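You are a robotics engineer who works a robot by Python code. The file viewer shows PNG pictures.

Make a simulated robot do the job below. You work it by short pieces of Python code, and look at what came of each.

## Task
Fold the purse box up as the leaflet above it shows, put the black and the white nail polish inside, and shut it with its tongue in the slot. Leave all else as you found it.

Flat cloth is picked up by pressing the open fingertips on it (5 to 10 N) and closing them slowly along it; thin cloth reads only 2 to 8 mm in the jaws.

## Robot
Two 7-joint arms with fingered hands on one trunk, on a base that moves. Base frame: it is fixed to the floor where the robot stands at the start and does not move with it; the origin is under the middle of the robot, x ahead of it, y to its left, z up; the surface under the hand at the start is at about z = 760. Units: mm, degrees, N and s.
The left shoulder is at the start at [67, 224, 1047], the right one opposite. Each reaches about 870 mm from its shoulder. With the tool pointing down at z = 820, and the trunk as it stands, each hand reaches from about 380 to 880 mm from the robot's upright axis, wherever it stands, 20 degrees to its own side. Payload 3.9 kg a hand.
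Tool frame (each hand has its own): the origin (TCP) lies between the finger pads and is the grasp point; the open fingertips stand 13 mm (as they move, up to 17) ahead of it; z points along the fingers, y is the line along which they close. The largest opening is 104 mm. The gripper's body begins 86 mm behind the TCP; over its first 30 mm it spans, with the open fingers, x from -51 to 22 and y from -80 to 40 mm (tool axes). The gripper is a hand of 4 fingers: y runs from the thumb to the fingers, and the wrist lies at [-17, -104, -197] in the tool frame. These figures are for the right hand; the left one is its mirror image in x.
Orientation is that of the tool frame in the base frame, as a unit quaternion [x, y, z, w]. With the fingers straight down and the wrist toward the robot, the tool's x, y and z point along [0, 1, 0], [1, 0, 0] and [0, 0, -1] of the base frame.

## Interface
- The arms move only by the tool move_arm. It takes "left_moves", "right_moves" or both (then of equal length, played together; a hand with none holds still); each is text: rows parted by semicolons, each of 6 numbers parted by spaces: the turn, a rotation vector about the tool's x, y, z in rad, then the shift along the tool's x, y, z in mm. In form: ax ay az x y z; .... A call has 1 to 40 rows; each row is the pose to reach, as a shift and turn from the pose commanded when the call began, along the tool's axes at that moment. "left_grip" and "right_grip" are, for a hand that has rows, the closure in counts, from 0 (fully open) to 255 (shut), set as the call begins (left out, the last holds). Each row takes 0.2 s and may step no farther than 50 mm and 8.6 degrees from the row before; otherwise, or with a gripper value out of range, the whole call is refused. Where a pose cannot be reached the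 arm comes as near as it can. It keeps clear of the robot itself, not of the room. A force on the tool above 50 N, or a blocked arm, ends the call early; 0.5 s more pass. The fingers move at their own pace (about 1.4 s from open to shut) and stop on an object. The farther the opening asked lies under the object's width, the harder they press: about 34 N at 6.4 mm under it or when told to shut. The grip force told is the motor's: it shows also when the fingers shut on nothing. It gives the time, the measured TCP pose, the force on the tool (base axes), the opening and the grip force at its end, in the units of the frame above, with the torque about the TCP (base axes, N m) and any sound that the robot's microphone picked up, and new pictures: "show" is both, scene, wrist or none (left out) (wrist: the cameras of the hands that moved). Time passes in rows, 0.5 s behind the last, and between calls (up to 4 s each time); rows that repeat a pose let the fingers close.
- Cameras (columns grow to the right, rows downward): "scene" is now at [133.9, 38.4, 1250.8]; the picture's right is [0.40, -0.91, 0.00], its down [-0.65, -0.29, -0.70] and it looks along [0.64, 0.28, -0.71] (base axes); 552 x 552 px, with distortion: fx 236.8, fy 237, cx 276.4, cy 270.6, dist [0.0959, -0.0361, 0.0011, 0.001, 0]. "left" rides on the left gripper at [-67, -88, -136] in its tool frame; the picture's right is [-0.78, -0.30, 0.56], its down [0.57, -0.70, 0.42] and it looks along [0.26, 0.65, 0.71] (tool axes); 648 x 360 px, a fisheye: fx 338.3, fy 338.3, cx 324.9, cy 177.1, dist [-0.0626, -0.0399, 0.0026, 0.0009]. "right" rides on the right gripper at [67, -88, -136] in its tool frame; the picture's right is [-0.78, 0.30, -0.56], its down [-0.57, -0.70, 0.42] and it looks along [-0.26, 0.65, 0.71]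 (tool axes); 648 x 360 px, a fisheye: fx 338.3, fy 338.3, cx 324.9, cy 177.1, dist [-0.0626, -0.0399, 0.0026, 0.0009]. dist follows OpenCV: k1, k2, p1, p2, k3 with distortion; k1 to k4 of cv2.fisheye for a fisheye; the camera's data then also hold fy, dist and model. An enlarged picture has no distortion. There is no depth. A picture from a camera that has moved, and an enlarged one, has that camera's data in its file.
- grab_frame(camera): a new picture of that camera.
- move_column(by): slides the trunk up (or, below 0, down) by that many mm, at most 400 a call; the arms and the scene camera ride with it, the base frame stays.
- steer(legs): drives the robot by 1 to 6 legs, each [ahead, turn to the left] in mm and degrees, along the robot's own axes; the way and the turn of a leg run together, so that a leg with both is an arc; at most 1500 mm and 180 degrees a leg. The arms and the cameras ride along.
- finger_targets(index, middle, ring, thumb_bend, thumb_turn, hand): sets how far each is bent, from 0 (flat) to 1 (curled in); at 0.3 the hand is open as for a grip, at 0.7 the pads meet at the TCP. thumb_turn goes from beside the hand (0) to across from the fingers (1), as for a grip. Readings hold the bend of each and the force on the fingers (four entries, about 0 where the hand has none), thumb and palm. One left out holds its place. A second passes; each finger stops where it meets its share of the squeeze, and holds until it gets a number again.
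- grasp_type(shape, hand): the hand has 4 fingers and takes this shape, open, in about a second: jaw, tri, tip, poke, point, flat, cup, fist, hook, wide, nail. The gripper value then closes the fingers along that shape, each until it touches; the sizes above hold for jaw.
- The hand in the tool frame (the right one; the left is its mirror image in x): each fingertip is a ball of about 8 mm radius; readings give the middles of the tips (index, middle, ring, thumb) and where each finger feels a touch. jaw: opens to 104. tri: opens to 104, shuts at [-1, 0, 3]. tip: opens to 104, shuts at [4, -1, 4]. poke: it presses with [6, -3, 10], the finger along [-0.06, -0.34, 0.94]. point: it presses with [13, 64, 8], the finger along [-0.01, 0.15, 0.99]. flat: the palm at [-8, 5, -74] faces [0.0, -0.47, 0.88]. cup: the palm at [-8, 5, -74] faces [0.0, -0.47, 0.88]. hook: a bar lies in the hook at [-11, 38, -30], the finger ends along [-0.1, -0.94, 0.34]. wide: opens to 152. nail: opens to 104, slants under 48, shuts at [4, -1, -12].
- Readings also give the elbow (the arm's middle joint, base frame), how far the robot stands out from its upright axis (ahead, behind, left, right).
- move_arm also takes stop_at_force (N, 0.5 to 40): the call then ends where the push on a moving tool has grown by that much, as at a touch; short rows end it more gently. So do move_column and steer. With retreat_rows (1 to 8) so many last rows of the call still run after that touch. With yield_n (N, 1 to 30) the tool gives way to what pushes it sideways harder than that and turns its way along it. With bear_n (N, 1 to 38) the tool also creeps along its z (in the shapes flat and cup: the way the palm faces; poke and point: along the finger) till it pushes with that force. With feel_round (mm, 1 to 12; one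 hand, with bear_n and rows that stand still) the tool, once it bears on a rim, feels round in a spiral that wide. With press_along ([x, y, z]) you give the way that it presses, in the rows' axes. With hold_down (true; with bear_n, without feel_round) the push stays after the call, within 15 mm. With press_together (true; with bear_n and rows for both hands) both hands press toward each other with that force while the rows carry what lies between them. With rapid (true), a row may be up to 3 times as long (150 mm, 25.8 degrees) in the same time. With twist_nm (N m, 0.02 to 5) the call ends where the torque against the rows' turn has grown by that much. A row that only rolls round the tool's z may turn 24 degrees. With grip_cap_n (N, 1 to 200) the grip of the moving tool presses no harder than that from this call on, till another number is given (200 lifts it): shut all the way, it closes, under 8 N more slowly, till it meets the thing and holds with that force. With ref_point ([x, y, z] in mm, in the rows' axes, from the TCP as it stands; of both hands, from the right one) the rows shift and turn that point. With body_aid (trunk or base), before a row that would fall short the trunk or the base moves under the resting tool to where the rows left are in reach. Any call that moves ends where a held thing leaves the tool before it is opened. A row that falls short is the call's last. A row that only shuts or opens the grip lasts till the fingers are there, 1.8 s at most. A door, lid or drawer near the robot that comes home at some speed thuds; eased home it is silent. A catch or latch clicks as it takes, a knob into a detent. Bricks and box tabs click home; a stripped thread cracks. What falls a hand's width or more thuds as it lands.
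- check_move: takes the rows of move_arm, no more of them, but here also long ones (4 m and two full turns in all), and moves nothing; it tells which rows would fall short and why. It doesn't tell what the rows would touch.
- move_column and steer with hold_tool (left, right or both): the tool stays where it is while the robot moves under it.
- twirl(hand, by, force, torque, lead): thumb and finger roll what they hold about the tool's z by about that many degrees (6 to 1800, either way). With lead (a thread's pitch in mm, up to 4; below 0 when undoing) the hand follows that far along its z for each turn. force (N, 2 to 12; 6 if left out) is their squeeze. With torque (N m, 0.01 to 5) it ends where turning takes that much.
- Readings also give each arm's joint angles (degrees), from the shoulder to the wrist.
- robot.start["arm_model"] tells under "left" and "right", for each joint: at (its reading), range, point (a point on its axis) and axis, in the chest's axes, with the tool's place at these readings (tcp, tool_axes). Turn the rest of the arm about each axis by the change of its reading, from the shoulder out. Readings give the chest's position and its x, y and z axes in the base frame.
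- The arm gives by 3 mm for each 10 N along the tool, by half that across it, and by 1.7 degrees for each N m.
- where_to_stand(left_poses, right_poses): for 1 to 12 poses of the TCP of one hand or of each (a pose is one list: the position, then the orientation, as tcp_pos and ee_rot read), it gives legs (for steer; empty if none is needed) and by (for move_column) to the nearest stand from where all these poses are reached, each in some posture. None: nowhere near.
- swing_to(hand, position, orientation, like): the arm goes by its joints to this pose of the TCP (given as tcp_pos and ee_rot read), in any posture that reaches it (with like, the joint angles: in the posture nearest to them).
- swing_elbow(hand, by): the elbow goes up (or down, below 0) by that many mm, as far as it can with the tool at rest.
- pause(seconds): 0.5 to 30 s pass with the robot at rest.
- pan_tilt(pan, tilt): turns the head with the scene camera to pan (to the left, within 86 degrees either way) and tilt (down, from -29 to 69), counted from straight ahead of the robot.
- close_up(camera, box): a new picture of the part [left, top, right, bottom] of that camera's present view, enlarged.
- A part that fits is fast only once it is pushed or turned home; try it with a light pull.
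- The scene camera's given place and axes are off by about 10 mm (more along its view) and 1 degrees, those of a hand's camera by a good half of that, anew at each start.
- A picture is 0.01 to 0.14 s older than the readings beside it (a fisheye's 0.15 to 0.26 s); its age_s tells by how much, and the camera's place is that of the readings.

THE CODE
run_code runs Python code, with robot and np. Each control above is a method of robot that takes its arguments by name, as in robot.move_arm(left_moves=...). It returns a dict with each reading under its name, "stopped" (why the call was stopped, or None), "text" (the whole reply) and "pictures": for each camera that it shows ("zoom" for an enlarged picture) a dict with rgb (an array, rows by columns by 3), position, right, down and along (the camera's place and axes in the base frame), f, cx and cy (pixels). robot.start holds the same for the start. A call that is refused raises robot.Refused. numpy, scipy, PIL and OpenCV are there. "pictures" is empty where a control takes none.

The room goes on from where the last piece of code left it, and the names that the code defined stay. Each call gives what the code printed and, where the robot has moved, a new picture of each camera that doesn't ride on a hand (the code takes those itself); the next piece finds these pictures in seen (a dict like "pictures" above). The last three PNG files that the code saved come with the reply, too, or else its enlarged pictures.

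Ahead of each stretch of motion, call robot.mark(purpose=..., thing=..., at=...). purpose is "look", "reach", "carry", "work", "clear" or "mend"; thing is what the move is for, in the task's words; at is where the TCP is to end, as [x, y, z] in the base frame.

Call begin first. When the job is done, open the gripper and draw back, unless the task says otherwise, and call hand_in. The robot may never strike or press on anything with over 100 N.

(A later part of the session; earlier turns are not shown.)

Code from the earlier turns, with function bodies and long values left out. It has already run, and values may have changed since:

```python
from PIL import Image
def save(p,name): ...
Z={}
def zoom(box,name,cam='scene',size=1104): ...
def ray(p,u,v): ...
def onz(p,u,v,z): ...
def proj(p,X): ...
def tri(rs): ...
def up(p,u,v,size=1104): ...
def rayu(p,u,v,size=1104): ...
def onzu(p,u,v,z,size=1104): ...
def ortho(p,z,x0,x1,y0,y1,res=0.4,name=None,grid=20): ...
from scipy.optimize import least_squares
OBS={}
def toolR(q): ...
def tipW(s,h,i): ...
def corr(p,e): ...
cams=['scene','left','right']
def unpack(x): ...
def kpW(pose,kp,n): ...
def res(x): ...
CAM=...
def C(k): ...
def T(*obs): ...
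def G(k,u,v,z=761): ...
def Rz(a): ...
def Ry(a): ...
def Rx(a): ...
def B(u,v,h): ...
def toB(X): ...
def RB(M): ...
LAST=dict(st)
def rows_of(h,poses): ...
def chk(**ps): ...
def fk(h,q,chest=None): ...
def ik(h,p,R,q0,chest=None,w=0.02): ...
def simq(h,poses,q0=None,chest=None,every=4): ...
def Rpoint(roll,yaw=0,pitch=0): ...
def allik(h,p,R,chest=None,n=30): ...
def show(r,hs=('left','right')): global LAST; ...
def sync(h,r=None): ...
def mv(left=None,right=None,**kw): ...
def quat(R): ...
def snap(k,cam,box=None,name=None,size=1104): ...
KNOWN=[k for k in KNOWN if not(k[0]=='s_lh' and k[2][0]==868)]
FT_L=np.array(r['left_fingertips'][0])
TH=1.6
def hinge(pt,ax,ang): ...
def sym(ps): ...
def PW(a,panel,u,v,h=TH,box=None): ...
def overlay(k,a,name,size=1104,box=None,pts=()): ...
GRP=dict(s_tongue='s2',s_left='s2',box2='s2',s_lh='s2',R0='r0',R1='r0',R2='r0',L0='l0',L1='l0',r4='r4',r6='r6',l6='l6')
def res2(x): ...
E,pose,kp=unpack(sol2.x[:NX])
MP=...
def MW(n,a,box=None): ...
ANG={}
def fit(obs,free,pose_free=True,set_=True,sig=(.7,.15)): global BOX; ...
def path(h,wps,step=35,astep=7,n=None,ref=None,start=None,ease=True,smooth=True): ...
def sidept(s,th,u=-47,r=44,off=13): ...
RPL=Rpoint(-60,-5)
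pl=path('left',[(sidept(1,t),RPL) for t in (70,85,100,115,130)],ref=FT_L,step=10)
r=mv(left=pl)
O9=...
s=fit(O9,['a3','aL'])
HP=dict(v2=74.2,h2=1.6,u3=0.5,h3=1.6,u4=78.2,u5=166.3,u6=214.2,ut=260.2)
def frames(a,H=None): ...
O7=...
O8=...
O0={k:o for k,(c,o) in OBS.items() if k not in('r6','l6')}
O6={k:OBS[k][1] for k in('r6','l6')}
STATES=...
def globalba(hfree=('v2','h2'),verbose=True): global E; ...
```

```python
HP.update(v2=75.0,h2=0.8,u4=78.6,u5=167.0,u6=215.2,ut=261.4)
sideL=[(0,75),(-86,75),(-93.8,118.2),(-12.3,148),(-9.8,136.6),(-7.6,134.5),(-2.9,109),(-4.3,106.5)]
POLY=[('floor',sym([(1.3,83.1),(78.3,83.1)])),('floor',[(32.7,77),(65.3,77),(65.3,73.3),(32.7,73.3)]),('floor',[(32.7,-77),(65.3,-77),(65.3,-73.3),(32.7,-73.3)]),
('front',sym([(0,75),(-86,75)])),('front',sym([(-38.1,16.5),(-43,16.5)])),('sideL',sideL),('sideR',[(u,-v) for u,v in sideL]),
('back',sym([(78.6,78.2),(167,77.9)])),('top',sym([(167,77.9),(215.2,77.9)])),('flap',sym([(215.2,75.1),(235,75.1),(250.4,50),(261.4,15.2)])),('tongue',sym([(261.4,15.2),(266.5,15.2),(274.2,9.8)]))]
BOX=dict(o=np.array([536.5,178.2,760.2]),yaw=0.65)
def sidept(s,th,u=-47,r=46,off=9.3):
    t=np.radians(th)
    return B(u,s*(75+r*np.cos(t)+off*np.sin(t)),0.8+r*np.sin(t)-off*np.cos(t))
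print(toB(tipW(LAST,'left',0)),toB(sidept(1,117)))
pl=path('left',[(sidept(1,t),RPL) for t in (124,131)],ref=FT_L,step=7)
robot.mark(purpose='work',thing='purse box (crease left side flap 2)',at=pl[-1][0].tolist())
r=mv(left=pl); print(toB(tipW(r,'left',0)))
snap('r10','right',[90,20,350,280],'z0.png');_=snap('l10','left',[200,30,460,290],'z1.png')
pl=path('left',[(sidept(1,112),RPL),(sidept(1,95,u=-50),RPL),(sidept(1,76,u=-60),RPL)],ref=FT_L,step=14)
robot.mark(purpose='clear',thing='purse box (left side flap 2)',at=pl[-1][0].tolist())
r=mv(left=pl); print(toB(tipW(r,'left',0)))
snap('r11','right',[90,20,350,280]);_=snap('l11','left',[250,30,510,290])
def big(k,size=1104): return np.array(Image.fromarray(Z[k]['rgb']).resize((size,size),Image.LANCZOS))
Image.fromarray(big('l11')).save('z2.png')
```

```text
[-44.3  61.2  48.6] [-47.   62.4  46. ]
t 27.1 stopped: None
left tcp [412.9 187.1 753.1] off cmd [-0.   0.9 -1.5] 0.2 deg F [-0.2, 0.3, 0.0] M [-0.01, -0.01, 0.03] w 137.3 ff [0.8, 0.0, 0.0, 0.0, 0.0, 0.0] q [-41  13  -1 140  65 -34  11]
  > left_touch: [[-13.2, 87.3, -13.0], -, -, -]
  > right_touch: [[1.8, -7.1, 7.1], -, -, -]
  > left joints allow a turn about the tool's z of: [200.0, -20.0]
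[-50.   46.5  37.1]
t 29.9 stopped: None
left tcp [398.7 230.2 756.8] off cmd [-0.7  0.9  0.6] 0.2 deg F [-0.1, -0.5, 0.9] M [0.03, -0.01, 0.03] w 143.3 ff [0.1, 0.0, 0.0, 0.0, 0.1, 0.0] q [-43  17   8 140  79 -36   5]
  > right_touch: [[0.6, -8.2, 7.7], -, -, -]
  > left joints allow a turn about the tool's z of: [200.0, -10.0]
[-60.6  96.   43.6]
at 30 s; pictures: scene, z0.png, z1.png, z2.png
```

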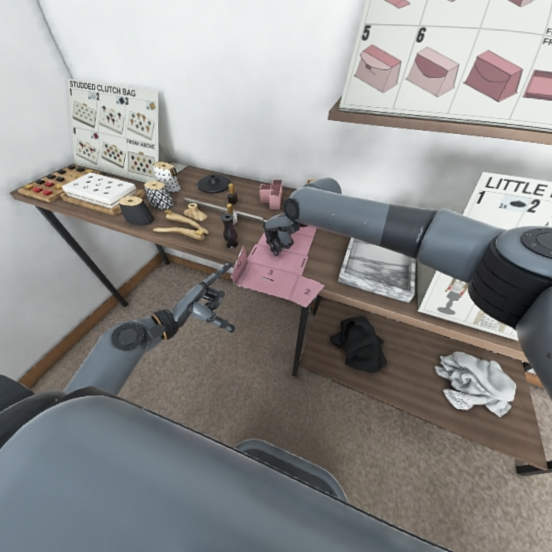

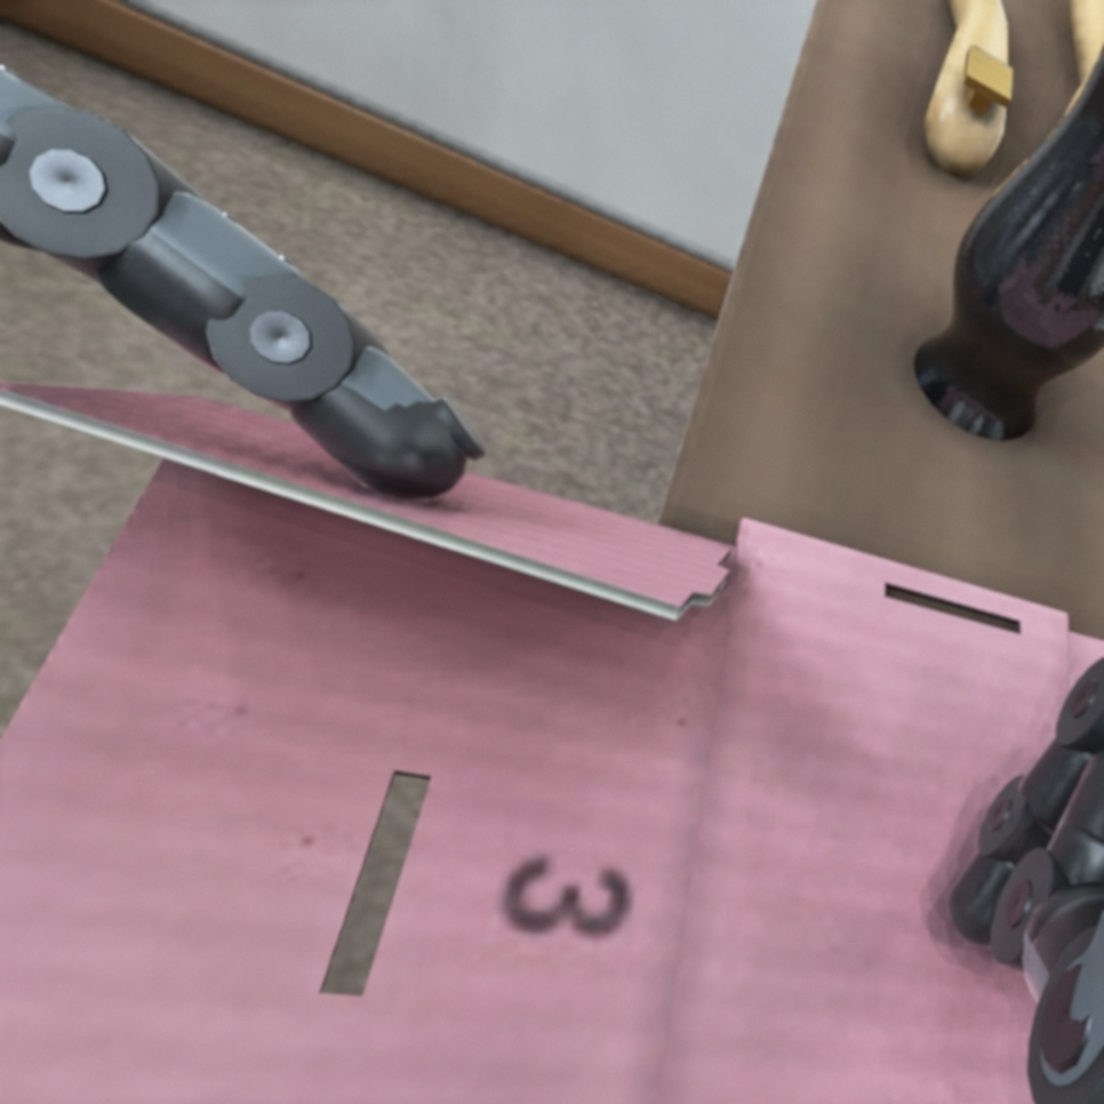

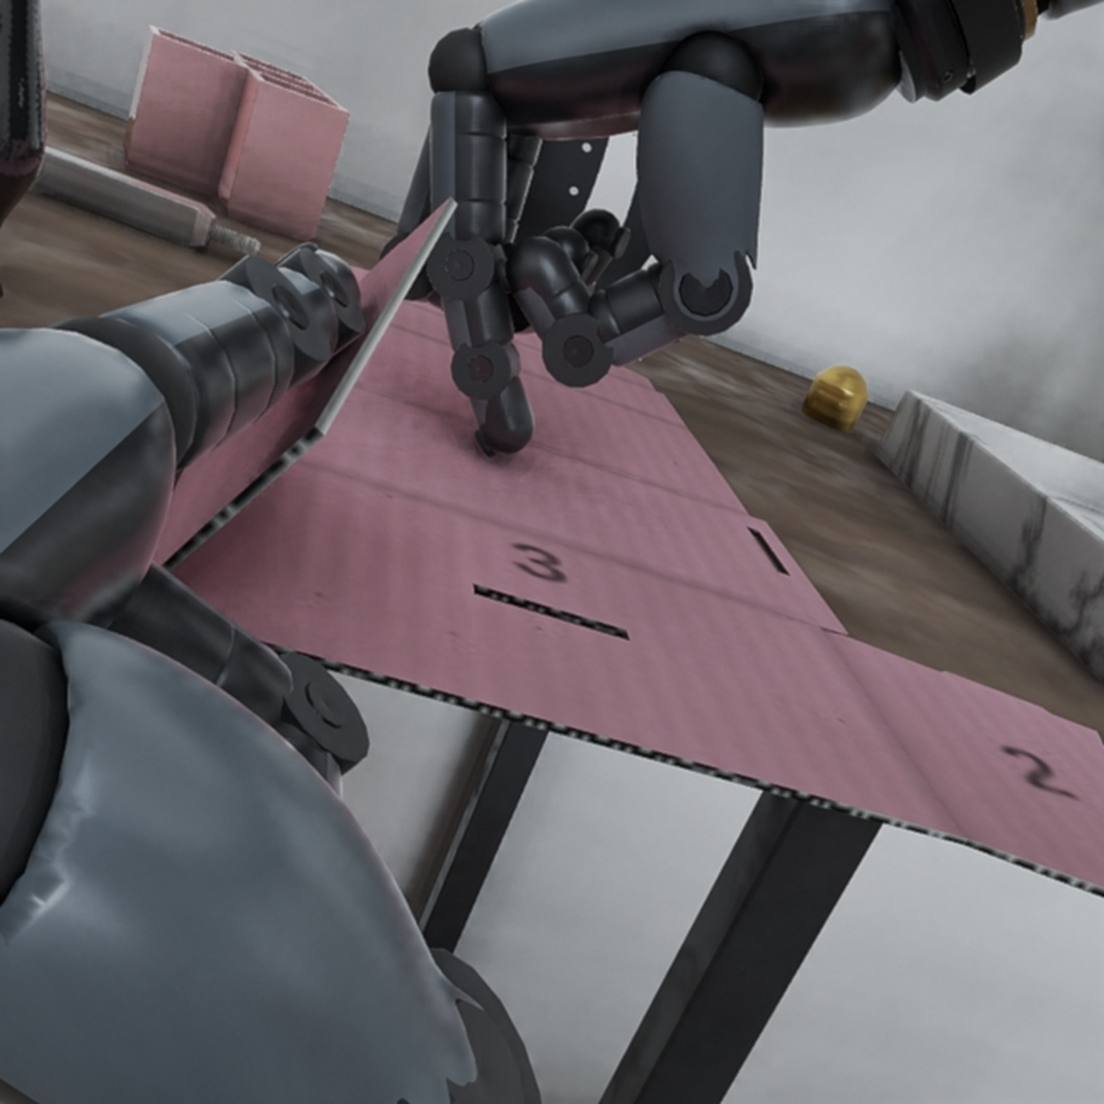

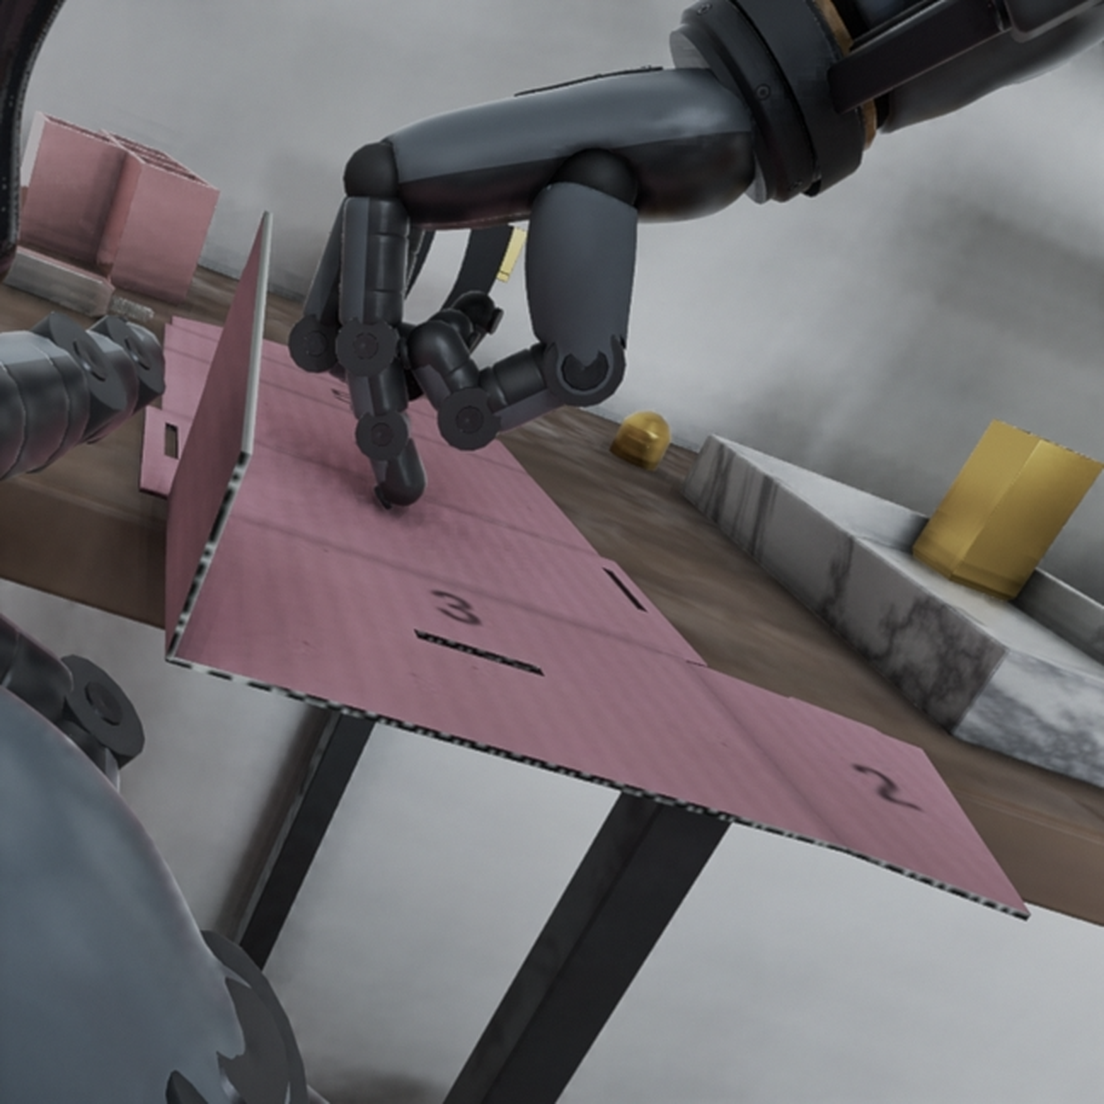

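```python
print({k:Z[k]['age_s'] for k in ('r9','l9','r10','l10','r11','l11')},LAST['left_fingertips'][0])
ANG.update(aL=125,a3=0)
s=fit({'l10':dict(SF_L=(326,436),SB_L=(457,205),FF_R=(848,633),tsb_L=(474,584),tsf_R=(630,639),sbo_R=(758,528),sfo_R=(789,575),FB_R=(765,521))},['aL'],set_=False,sig=(.7,.15))
s=fit({'r10':dict(SB_L=(677,620),FF_L=(742,517),FB_L=(1067,613),sfo_L=(886,582),sfi_L=(885,596),sbo_L=(1020,621),sbi_L=(1020,633),tsf_L=(394,770),tsb_L=(431,776),tsf_R=(319,992),tsb_R=(363,995))},['aL'],set_=False)
Image.fromarray(big('r11')).save('z0.png')
```

```text
{'r9': 0.25, 'l9': 0.166, 'r10': 0.239, 'l10': 0.19, 'r11': 0.219, 'l11': 0.165} [-16.0, 95.0, -24.2]
shift [ 2.8 -1.   0.4] box [539.3 177.2 760.2] 1.05 {'aL': np.float64(117.8)} sd [1.6 1.1 0.2 0.4] cost 3.0/25 max 1.5
shift [ 1.3 -0.3  0.1] box [537.8 177.9 760.2] 0.73 {'aL': np.float64(135.8)} sd [0.8 0.8 0.2 0.2] cost 1.1/31 max 0.6
at 30 s; pictures: z0.png
```

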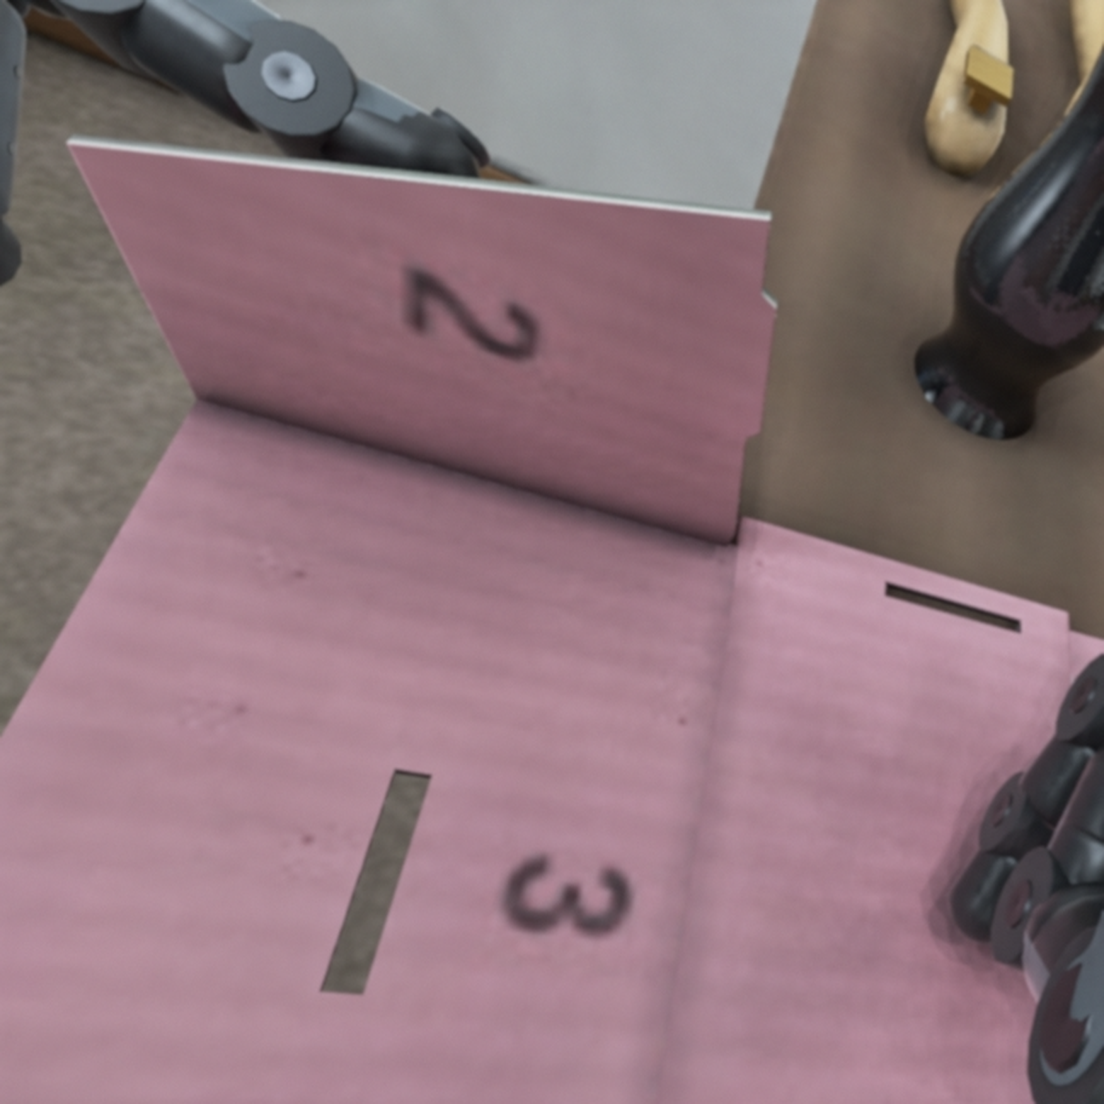

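```python
ANG.update(aL=90,a3=0)
O11={'r11':dict(SF_L=(67,145),SB_L=(770,221),H2f_L=(196,399),FF_L=(742,517),FB_L=(1067,613),sfo_L=(886,582),sfi_L=(885,596),sbo_L=(1020,621),sbi_L=(1020,633),tsf_L=(395,769),tsb_L=(432,775),tsf_R=(320,991),tsb_R=(364,994),tabo_L=(776,309),tabi_L=(761,432)),
'l11':dict(SF_L=(249,456),SB_L=(272,213),FB_L=(147,406),FF_L=(139,486),FF_R=(707,665),SB_R=(922,750),SF_R=(1030,913),tsb_L=(416,629),tsf_R=(544,676),sbo_R=(612,570),sfo_R=(647,611))}
s=fit(O11,['a3','aL','aR']); print(s.fun.round(1))
for k in O11: fit({k:O11[k]},['a3','aL'],set_=False)
STATES[4][0]={k:{n:v for n,v in o.items() if n not in('SB_L','SF_L')} for k,o in O9.items()}; STATES[4][2]=dict(a3=0)
STATES.append([O11,[*BOX['o'][:2],BOX['yaw']],dict(a3=0,aL=ANG['aL'])])
for roll,yw in ((-60,0),(-75,0),(-45,0),(-60,8)):
    R=Rpoint(roll,yw)
    pl=path('left',[(B(-106,88,42),R),(B(-108,-40,20),R),(B(-104,-122,-16),R),(sidept(-1,-6),R)]+[(sidept(-1,t),R) for t in range(15,140,15)],ref=FT_L,step=25)
    print(roll,yw,len(pl));_=chk(left=pl)
```

```text
shift [ 2.1 -0.9  0. ] box [538.6 177.3 760.2] 0.7 {'a3': np.float64(-0.1), 'aL': np.float64(89.3), 'aR': np.float64(-0.2)} sd [0.9 0.7 0.1 0.2 0.2 0.5] cost 8.7/67 max 2.6
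[-0.5 -0.1 -0.3  0.2  0.9  0.4  0.9 -0.2 -0.2 -0.2  0.1  0.1 -0.2 -0.  -0.2 -0.4 -0.   0.3  0.2 -0.2  0.1  0.1  0.2  0.3 -0.5  0.1  0.2 -0.9  0.3  0.4  1.
  0.4 -0.7  0.   1.1 -0.5  0.4 -1.2 -0.1  0.4 -0.5 -0.2 -0.  -0.   0.7 -0.2 -0.5 -0.9  0.2  0.9 -2.6 -0.3  0.3  0.3 -0.4  0.2  0.6  0.6 -0.3 -0.6 -1.4 -0.2
 -0.7  0.4  0.  -0.   0. ]
shift [-0.9  0.6  0. ] box [537.7 178.  760.2] 0.73 {'a3': np.float64(0.1), 'aL': np.float64(89.3)} sd [0.9 0.9 0.2 0.2 0.3] cost 2.1/39 max 0.7
shift [ 0.8 -1.  -0. ] box [539.5 176.4 760.2] 0.66 {'a3': np.float64(-0.3), 'aL': np.float64(89.1)} sd [0.9 1.1 0.2 0.2 0.3] cost 4.3/31 max 2.3
-60 0 20
left hand would fall short: row 11, 12 (row 11: the arm would meet the robot's body; short by 4.0 mm and 0.0 degrees; another posture of the arm reaches the last pose; with body_aid the robot looks for a place from which the rows are in reach)
left fingertips at the last pose, as now bent (base frame): [[493.0, 129.0, 799.0], [388.0, 124.0, 766.0], [382.0, 136.0, 751.0], [368.0, 53.0, 738.0]]
-75 0 20
every row is in reach
left fingertips at the last pose, as now bent (base frame): [[493.0, 128.0, 799.0], [388.0, 115.0, 768.0], [383.0, 123.0, 751.0], [368.0, 40.0, 759.0]]
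-45 0 20
left hand would fall short: row 11 (row 11: the arm would meet the robot's body; short by 6.0 mm and 0.0 degrees; another posture of the arm reaches the last pose; with body_aid the robot looks for a place from which the rows are in reach)
left fingertips at the last pose, as now bent (base frame): [[493.0, 129.0, 799.0], [387.0, 133.0, 766.0], [382.0, 148.0, 755.0], [368.0, 72.0, 721.0]]
-60 8 20
left hand would fall short: row 8, 9, 10, 11, 12, 13, 14, 15, 16, 17, 18, 19, 20 (row 8: the arm would meet the robot's body; short by 3.0 mm and 0.0 degrees; another posture of the arm reaches the last pose; with body_aid the robot looks for a place from which the rows are in reach)
left fingertips at the last pose, as now bent (base frame): [[493.0, 129.0, 799.0], [389.0, 109.0, 766.0], [382.0, 121.0, 751.0], [380.0, 37.0, 738.0]]
at 30 s; pictures: scene
```

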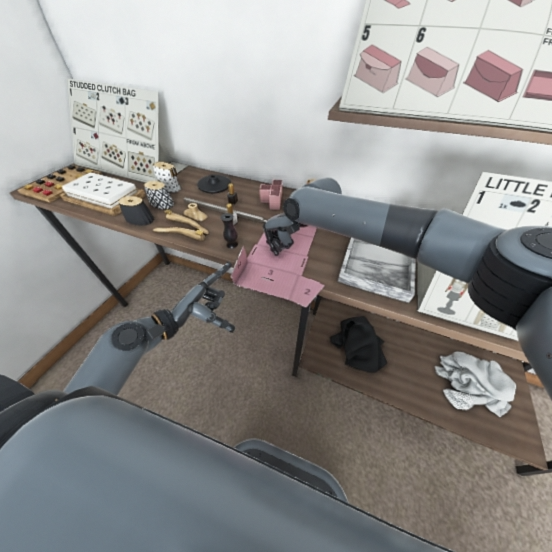

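```python
RPR=Rpoint(-75,0)
FT_L=np.array([-16.2,95,-24.3])
pa=path('left',[(B(-108,92,38),Rpoint(-64,-4)),(B(-111,60,0),Rpoint(-68,-3)),(B(-90,0,-22),Rpoint(-72,-1)),(B(-58,-85,-22),RPR),(sidept(-1,-8,u=-44,r=49,off=10.5),RPR)],ref=FT_L,step=32)
pb=path('left',[(sidept(-1,t,u=-44,r=49,off=10.5),RPR) for t in list(range(5,126,10))+[130]],ref=FT_L,step=10,start=pa[-1])
print(len(pa),len(pb)); c=chk(left=pa+pb)
if 'short' not in c['text']:
    robot.mark(purpose='reach',thing='purse box (right side flap 2)',at=pa[-1][0].tolist())
    r=mv(left=pa)
    robot.mark(purpose='work',thing='purse box (fold right side flap 2 up)',at=pb[-1][0].tolist())
    r=mv(left=pb); print(toB(tipW(r,'left',0)),toB(sidept(-1,130,u=-44,r=49,off=10.5)),r['left_fingertips'][0])
    snap('l12','left',[130,30,390,290],'z1.png');snap('r12','right',None,'r.png',1296)
```

```text
12 15
every row is in reach
left fingertips at the last pose, as now bent (base frame): [[496.0, 126.0, 805.0], [391.0, 113.0, 774.0], [386.0, 121.0, 756.0], [372.0, 37.0, 765.0]]
t 35.7 stopped: None
left tcp [423.3  -4.5 710.5] off cmd [-1.1  1.2 -0.5] 0.3 deg F [-0.7, 0.4, 0.6] M [0.02, 0.02, -0.01] w 143.2 ff [0.0, 0.1, 0.0, 0.0, 0.0, 0.0] q [-38   2 -37 119  12  -4  48]
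  > right_touch: [[0.8, -8.2, 7.4], -, -, -]
  > left joints allow a turn about the tool's z of: [290.0, 0.0]
t 39.2 stopped: None
left tcp [423.5  66.  773.6] off cmd [-0.   1.2  1.1] 0.3 deg F [0.9, -0.2, 0.8] M [0.04, -0.02, 0.01] w 150.8 ff [0.7, 0.0, 0.1, 0.1, 0.1, 0.0] q [-39  11 -30 135  16 -12  54]
  > left_touch: [[-8.1, 84.0, -43.4], -, -, -]
  > right_touch: [[1.4, -8.3, 7.1], -, -, -]
  > left joints allow a turn about the tool's z of: [310.0, -20.0]
[-42.7 -41.1  49.2] [-44.  -51.5  45.1] [-16.4, 100.8, -32.1]
at 39 s; pictures: scene, z1.png, r.png
```

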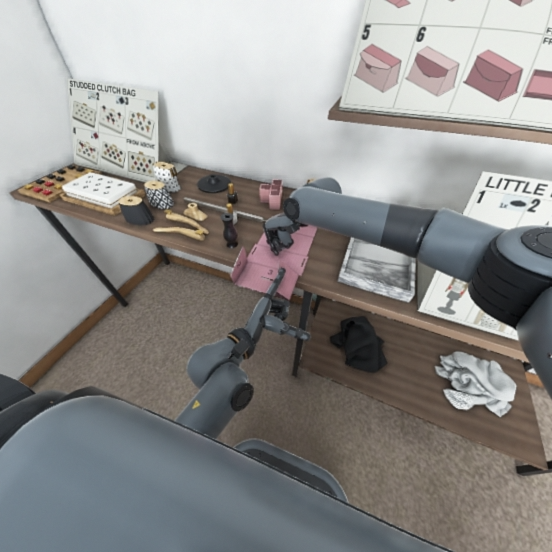

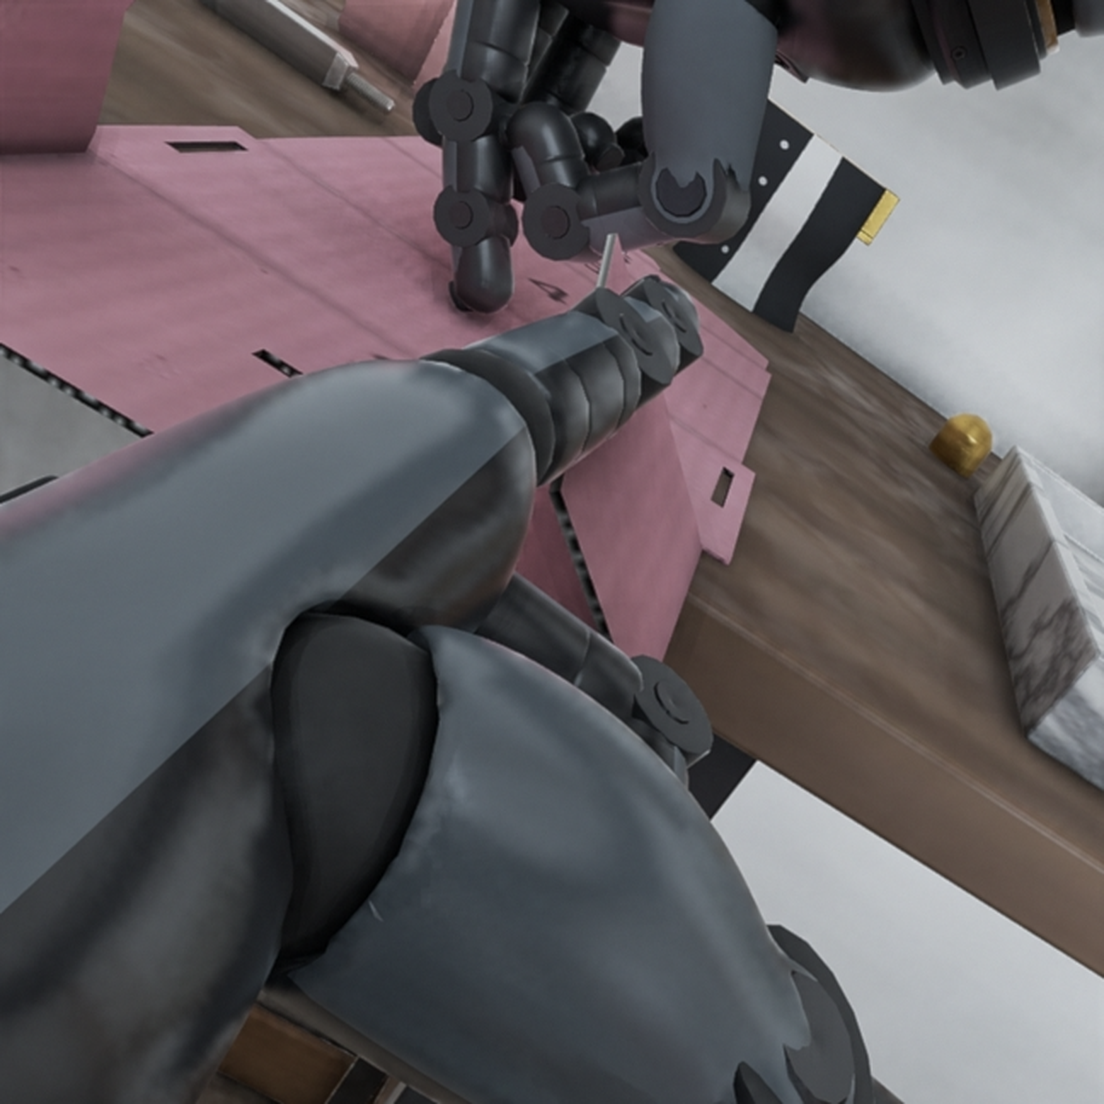

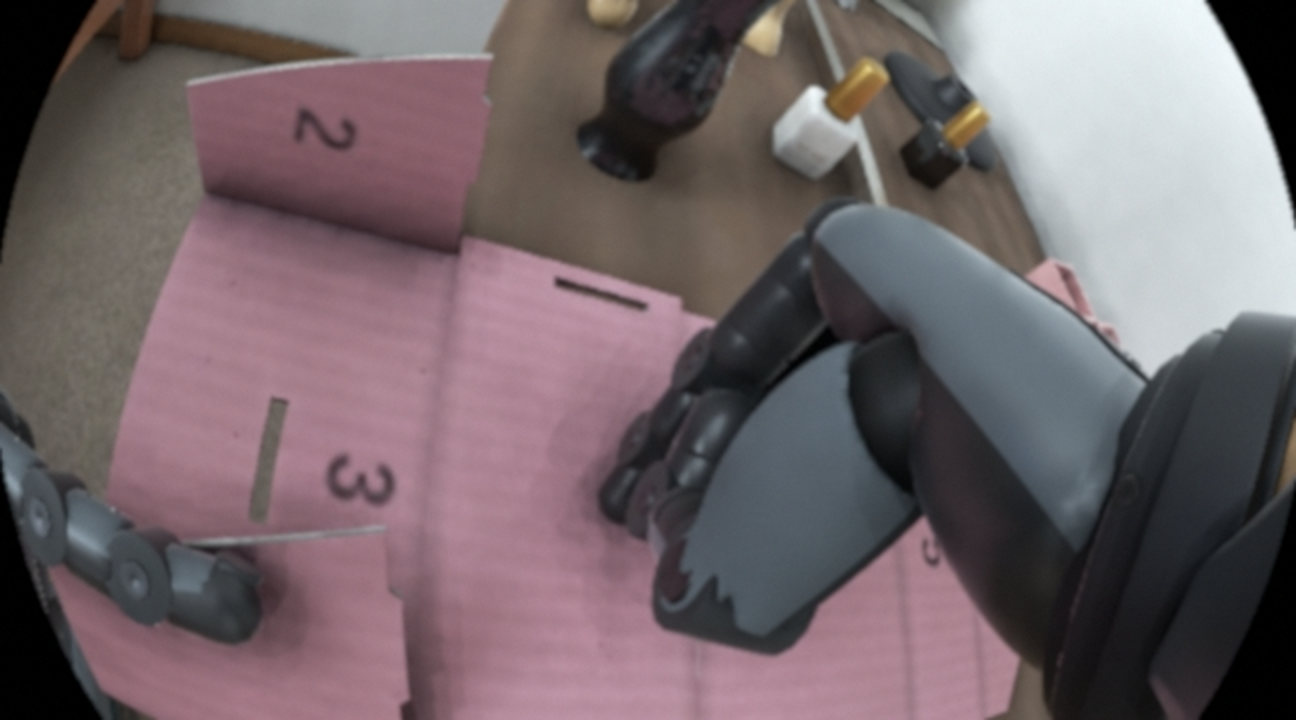

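```python
ANG.update(aR=135)
s=fit({'r12':dict(size=1296,SB_R=(385,526),FF_L=(464,236),FB_L=(682,296),SB_L=(491,60),SF_L=(188,85),tsf_L=(272,396),tsb_L=(289,399),tsf_R=(250,519),tsb_R=(266,521))},['aR','a3'],set_=False)
s=fit({'l12':dict(SB_R=(609,234),FF_R=(728,563),FB_R=(754,473),FB_L=(240,126),sfo_R=(724,507),sbo_R=(735,470))},['aR'],set_=False)
pl=path('left',[(sidept(-1,112,u=-46,r=49,off=10.5),RPR),(sidept(-1,95,u=-50,r=49,off=10.5),RPR),(sidept(-1,72,u=-58,r=49,off=10.5),RPR)],ref=FT_L,step=14)
robot.mark(purpose='clear',thing='purse box (right side flap 2)',at=pl[-1][0].tolist())
r=mv(left=pl); print(toB(tipW(r,'left',0)))
snap('l13','left',[130,30,390,290],'z1.png');_=snap('r13','right',None,'r.png',1296)
```

```text
shift [-1.6  1.7 -0.5] box [537.1 179.1 760.2] 0.17 {'aR': np.float64(133.7), 'a3': np.float64(-0.2)} sd [1.  1.  0.2 0.6 0.3] cost 4.0/27 max 1.6
shift [ 1.4 -0.3 -0.4] box [540.  177.1 760.2] 0.32 {'aR': np.float64(134.7)} sd [1.2 1.1 0.3 0.4] cost 5.4/21 max 2.3
t 40.7 stopped: None
left tcp [410.5  17.3 771.4] off cmd [ 0.4  1.3 -0.2] 0.2 deg F [-0.8, 0.3, -0.5] M [-0.02, -0.04, -0.01] w 143.4 ff [0.0, 0.1, 0.1, 0.0, 0.1, 0.1] q [-43   3 -38 133   9 -12  49]
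  > right_touch: [[0.7, -8.8, 6.9], -, -, -]
  > left joints allow a turn about the tool's z of: [300.0, 0.0]
[-57.3 -99.6  45.2]
at 41 s; pictures: scene, z1.png, r.png
```

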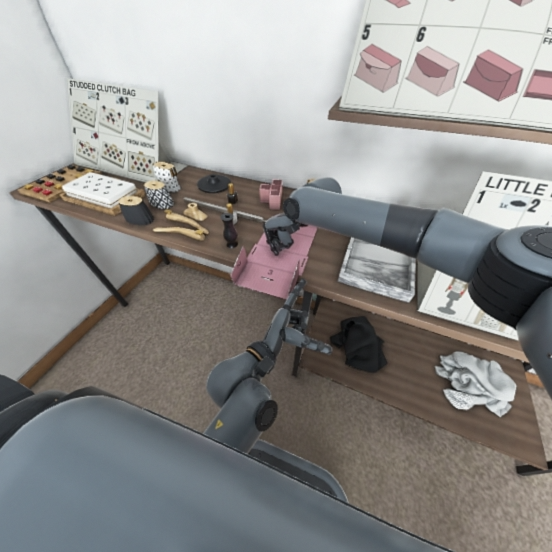

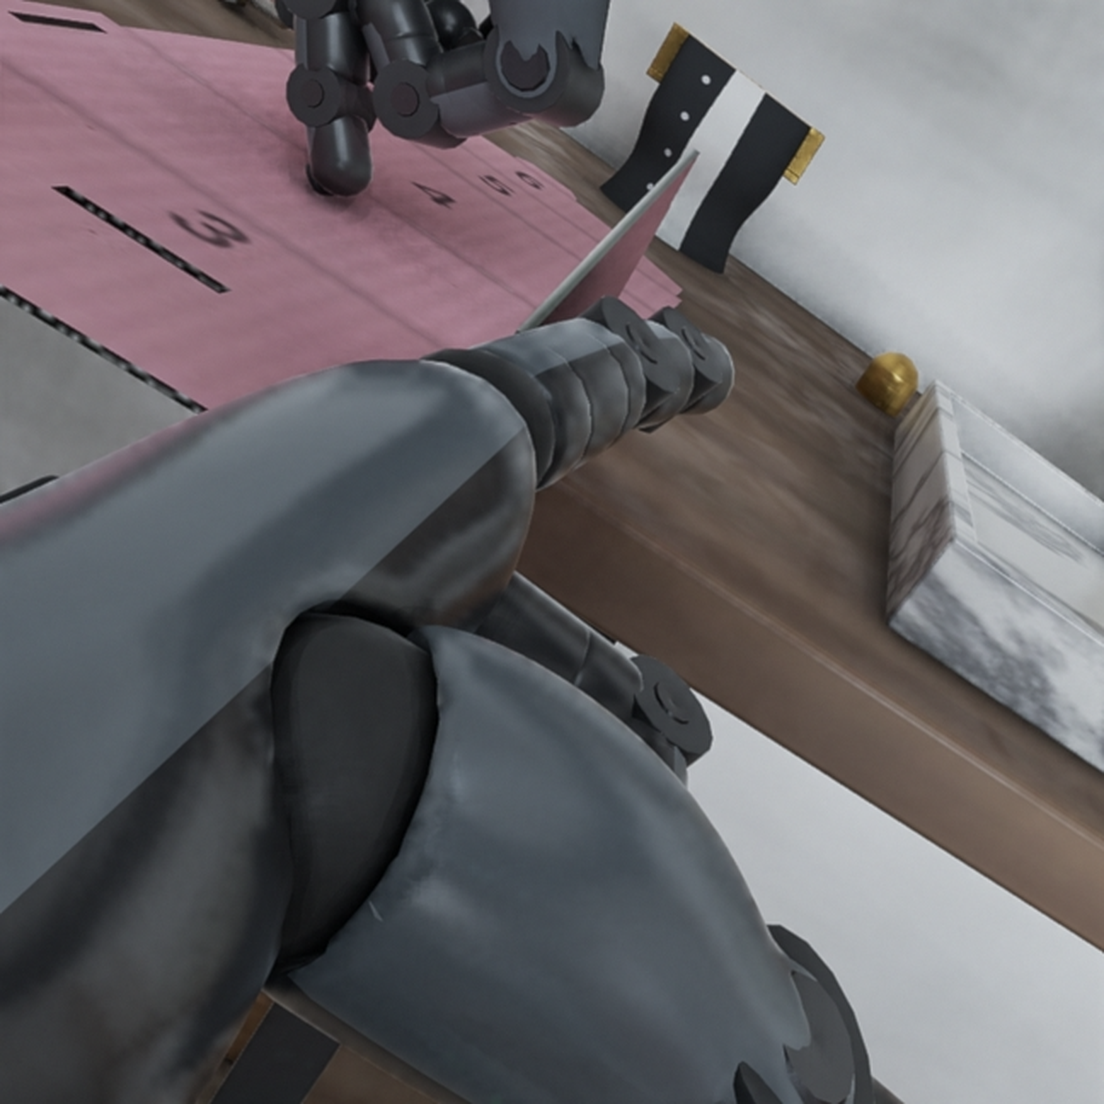

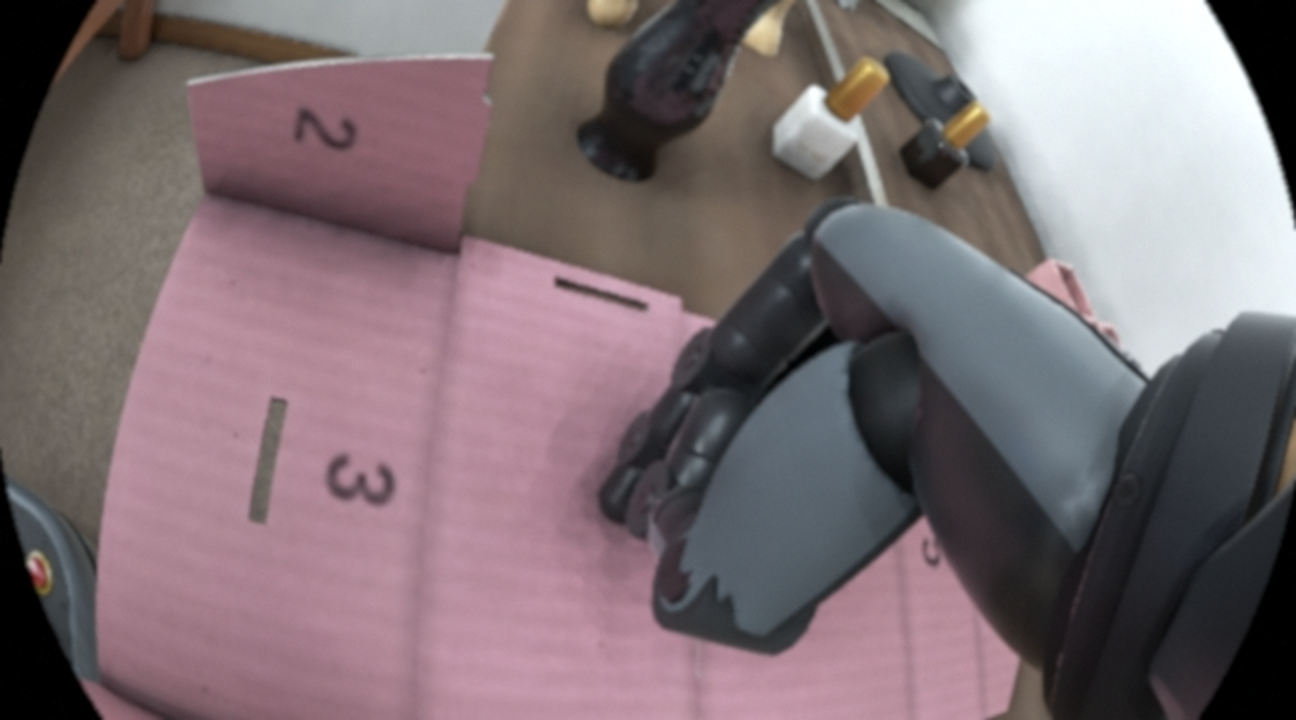

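```python
ANG.update(aR=88)
snap('s13','scene',[222,232,314,324],'z0.png')
snap('r13z','right',[60,200,400,360],'z2.png')
s=fit({'l13':dict(SB_R=(694,150),tsf_L=(51,187),tsb_L=(67,185),tsb_R=(231,292),sfo_L=(8,12),sbi_L=(106,32),FB_L=(105,12),F6c_R=(681,288),T5_R=(683,299))},['aR'],set_=False); print(s.fun.round(1))
```

```text
shift [ 0.3 -1.9 -0.5] box [539.  175.5 760.2] 0.24 {'aR': np.float64(89.4)} sd [1.3 1.4 0.2 0.4] cost 7.8/27 max 2.9
[ 0.6 -0.9 -0.5 -0.2  0.4  0.6  0.5 -1.7 -0.3 -0.4  0.8  0.5 -2.9  0.6  0.5  1.  -1.7  0.3  0.7 -1.  -0.3 -1.1 -0.3 -0.8  0.  -0.  -0. ]
at 41 s; pictures: z0.png, z2.png
```

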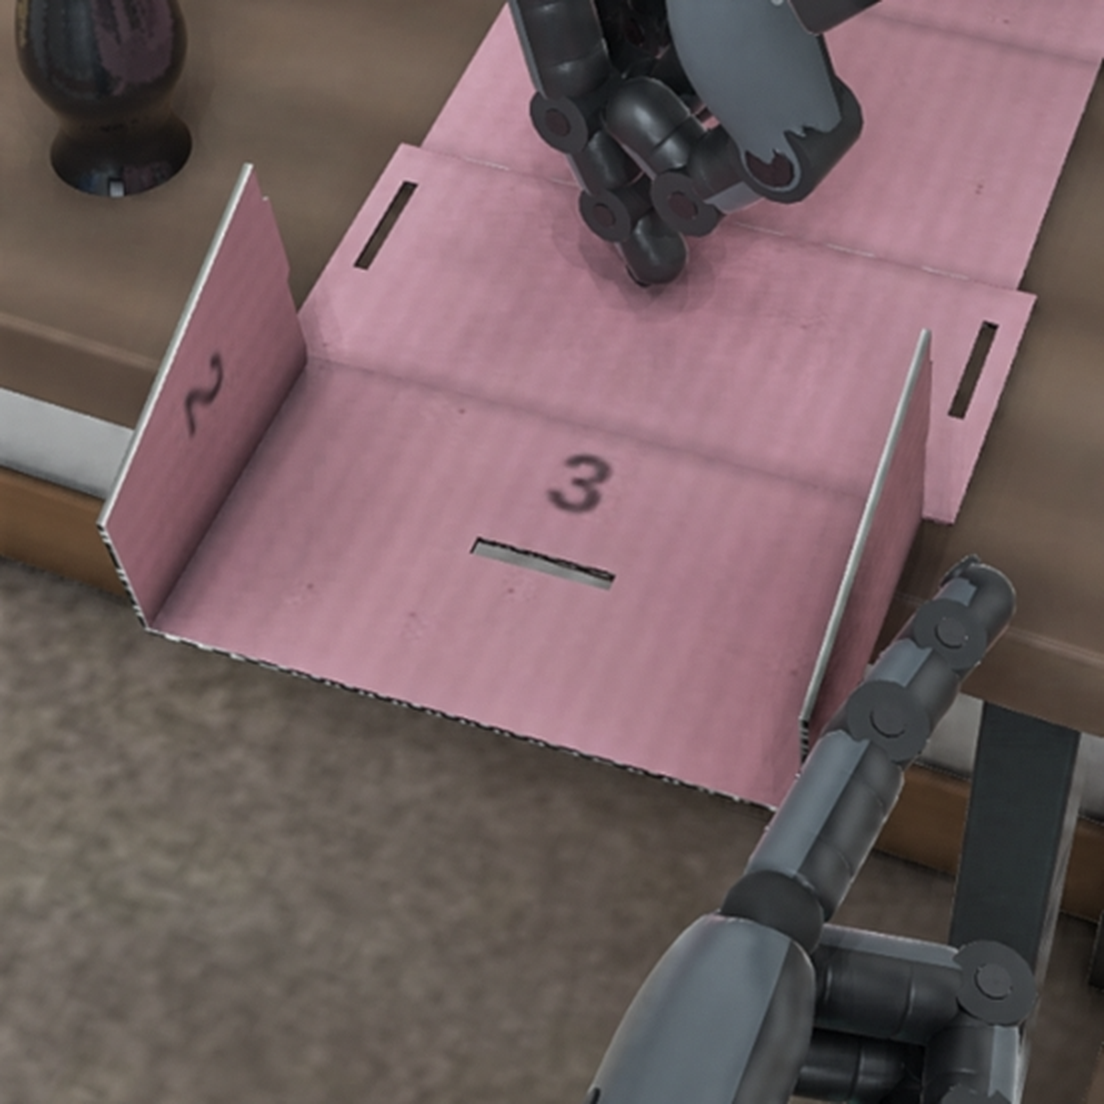

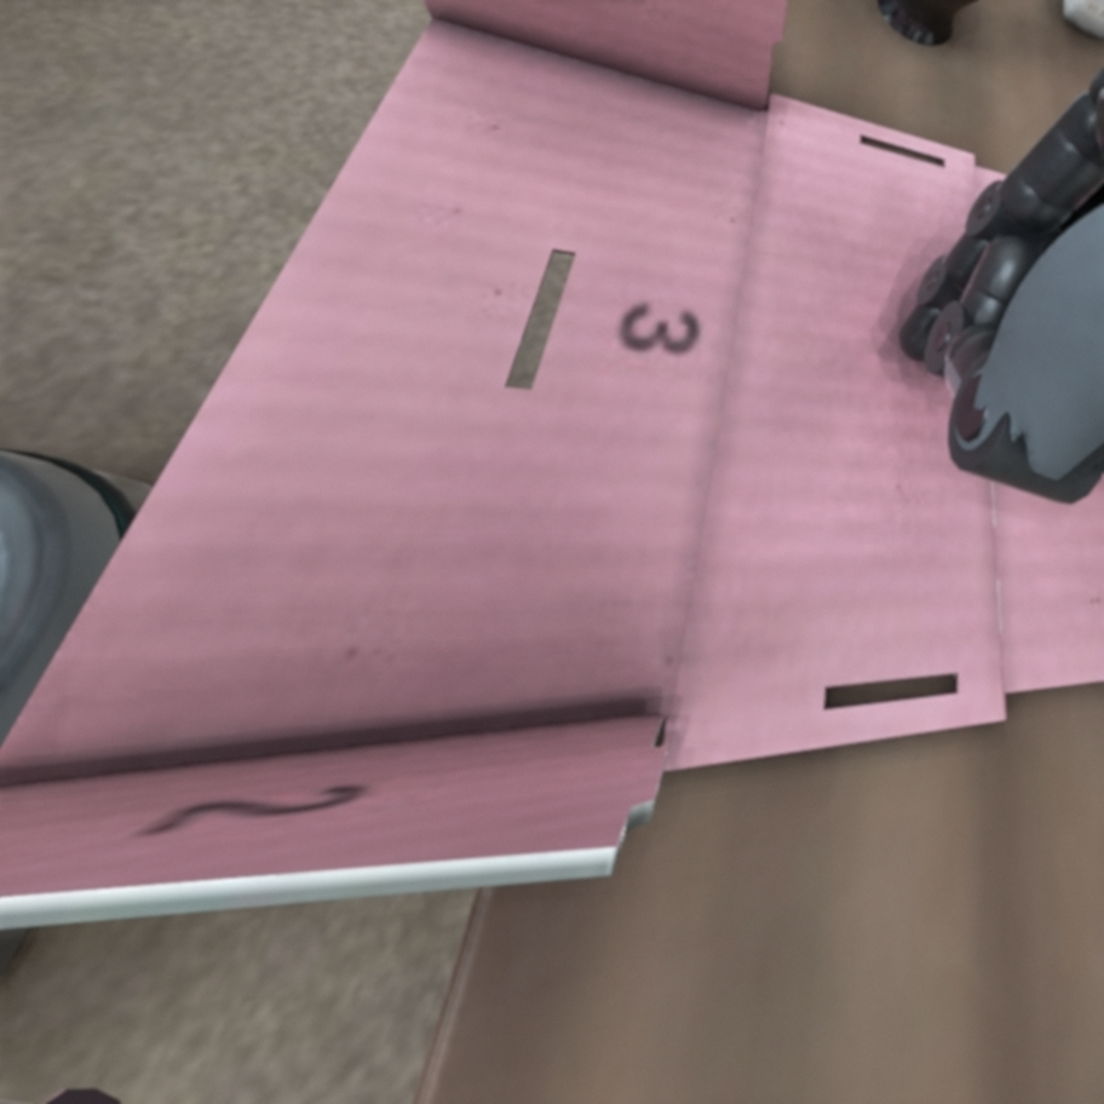

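```python
O13={'l13':dict(SB_R=(694,150),tsf_L=(51,187),tsb_L=(67,185),tsb_R=(231,292),sfo_L=(8,12),sbi_L=(106,32),FB_L=(105,12)),
's13':dict(SB_L=(252,165),SF_L=(104,525),SB_R=(922,329),SF_R=(800,717),FB_L=(401,143),FB_R=(1036,296),FF_R=(955,524),sbo_L=(404,181),sfi_L=(367,269),sbi_R=(985,322),sfo_R=(963,419),tsb_L=(477,537),tsf_L=(470,552),tsb_R=(616,574),tsf_R=(610,589)),
'r13z':dict(SB_R=(615,847),FB_R=(1006,720),sfi_R=(825,687),sfo_R=(824,710),sbi_R=(957,673),sbo_R=(958,692),FF_L=(771,93),FB_L=(975,154),tsf_L=(552,248),tsb_L=(576,252),tsf_R=(505,386),tsb_R=(532,389),sfo_L=(861,134),sbi_L=(945,167))}
s=fit(O13,['aL','aR','a3']); print(s.fun.round(1))
STATES.append([O13,[*BOX['o'][:2],BOX['yaw']],dict(a3=0,aL=ANG['aL'],aR=ANG['aR'])])
def frontpt(th,r=64,v=0,off=9):
    t=np.radians(th)
    return B(0.5-r*np.cos(t)-off*np.sin(t),v,0.8+r*np.sin(t)-off*np.cos(t))
RPF=Rpoint(-75,0)
pa=path('left',[(B(-68,-102,10),RPF),(B(-66,-80,-22),RPF),(B(-64,-30,-24),RPF),(frontpt(-7),RPF)],ref=FT_L,step=28)
pb=path('left',[(frontpt(t),RPF) for t in list(range(5,86,10))],ref=FT_L,step=11,start=pa[-1])
pc=path('left',[(frontpt(t),RPF) for t in (93,101)],ref=FT_L,step=4,start=pb[-1])
print(len(pa),len(pb)); c=chk(left=pa+pb+pc)
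print(toB(tipW(LAST,'right',0)),[toB(tipW(LAST,'right',i)) for i in (1,2,3)],toB(Z['r13z']['position']))
```

```text
shift [-0.8 -0.1 -0.4] box [537.8 177.2 760.2] 0.31 {'aL': np.float64(88.9), 'aR': np.float64(90.2), 'a3': np.float64(0.1)} sd [0.8 0.9 0.1 0.3 0.1 0.1] cost 14.9/93 max 2.6
[-0.3 -0.8 -0.9 -0.2  0.1  0.6  0.4 -0.8  0.2 -0.5  1.6  0.7 -2.   0.8 -1.5 -2.4 -0.4  0.2 -0.4 -2.6  0.2 -0.8 -0.1  0.3  0.5 -0.7 -0.4  1.1  0.1 -0.2  0.4
 -0.4 -0.5 -0.8  0.1 -0.3 -0.   0.6 -0.6 -0.3  0.4  0.1  0.6 -0.  -0.3  0.4  0.2  0.2 -0.5  1.   0.1  0.4 -0.5 -0.3  0.5 -0.3  0.3  0.2 -0.4 -0.3  0.1  0.1
  0.3 -0.7  0.1  0.4 -0.2  0.5  0.6 -0.3 -0.5 -0.2  0.6  0.  -0.1  0.2 -0.3  0.5 -0.4 -0.2  0.  -0.  -0.1 -0.4  0.9  1.2 -0.7  0.1 -0.3 -0.2 -0.  -0.  -0. ]
8 12
every row is in reach
left fingertips at the last pose, as now bent (base frame): [[542.0, 178.0, 826.0], [437.0, 165.0, 794.0], [432.0, 173.0, 776.0], [417.0, 90.0, 785.0]]
[50.2  5.7 11.6] [array([71.9,  3.7, 53.3]), array([90. , -5.7, 59.8]), array([56.3, 11.4, 49.2])] [-21.  -47.4 151.9]
at 41 s; pictures: scene
```

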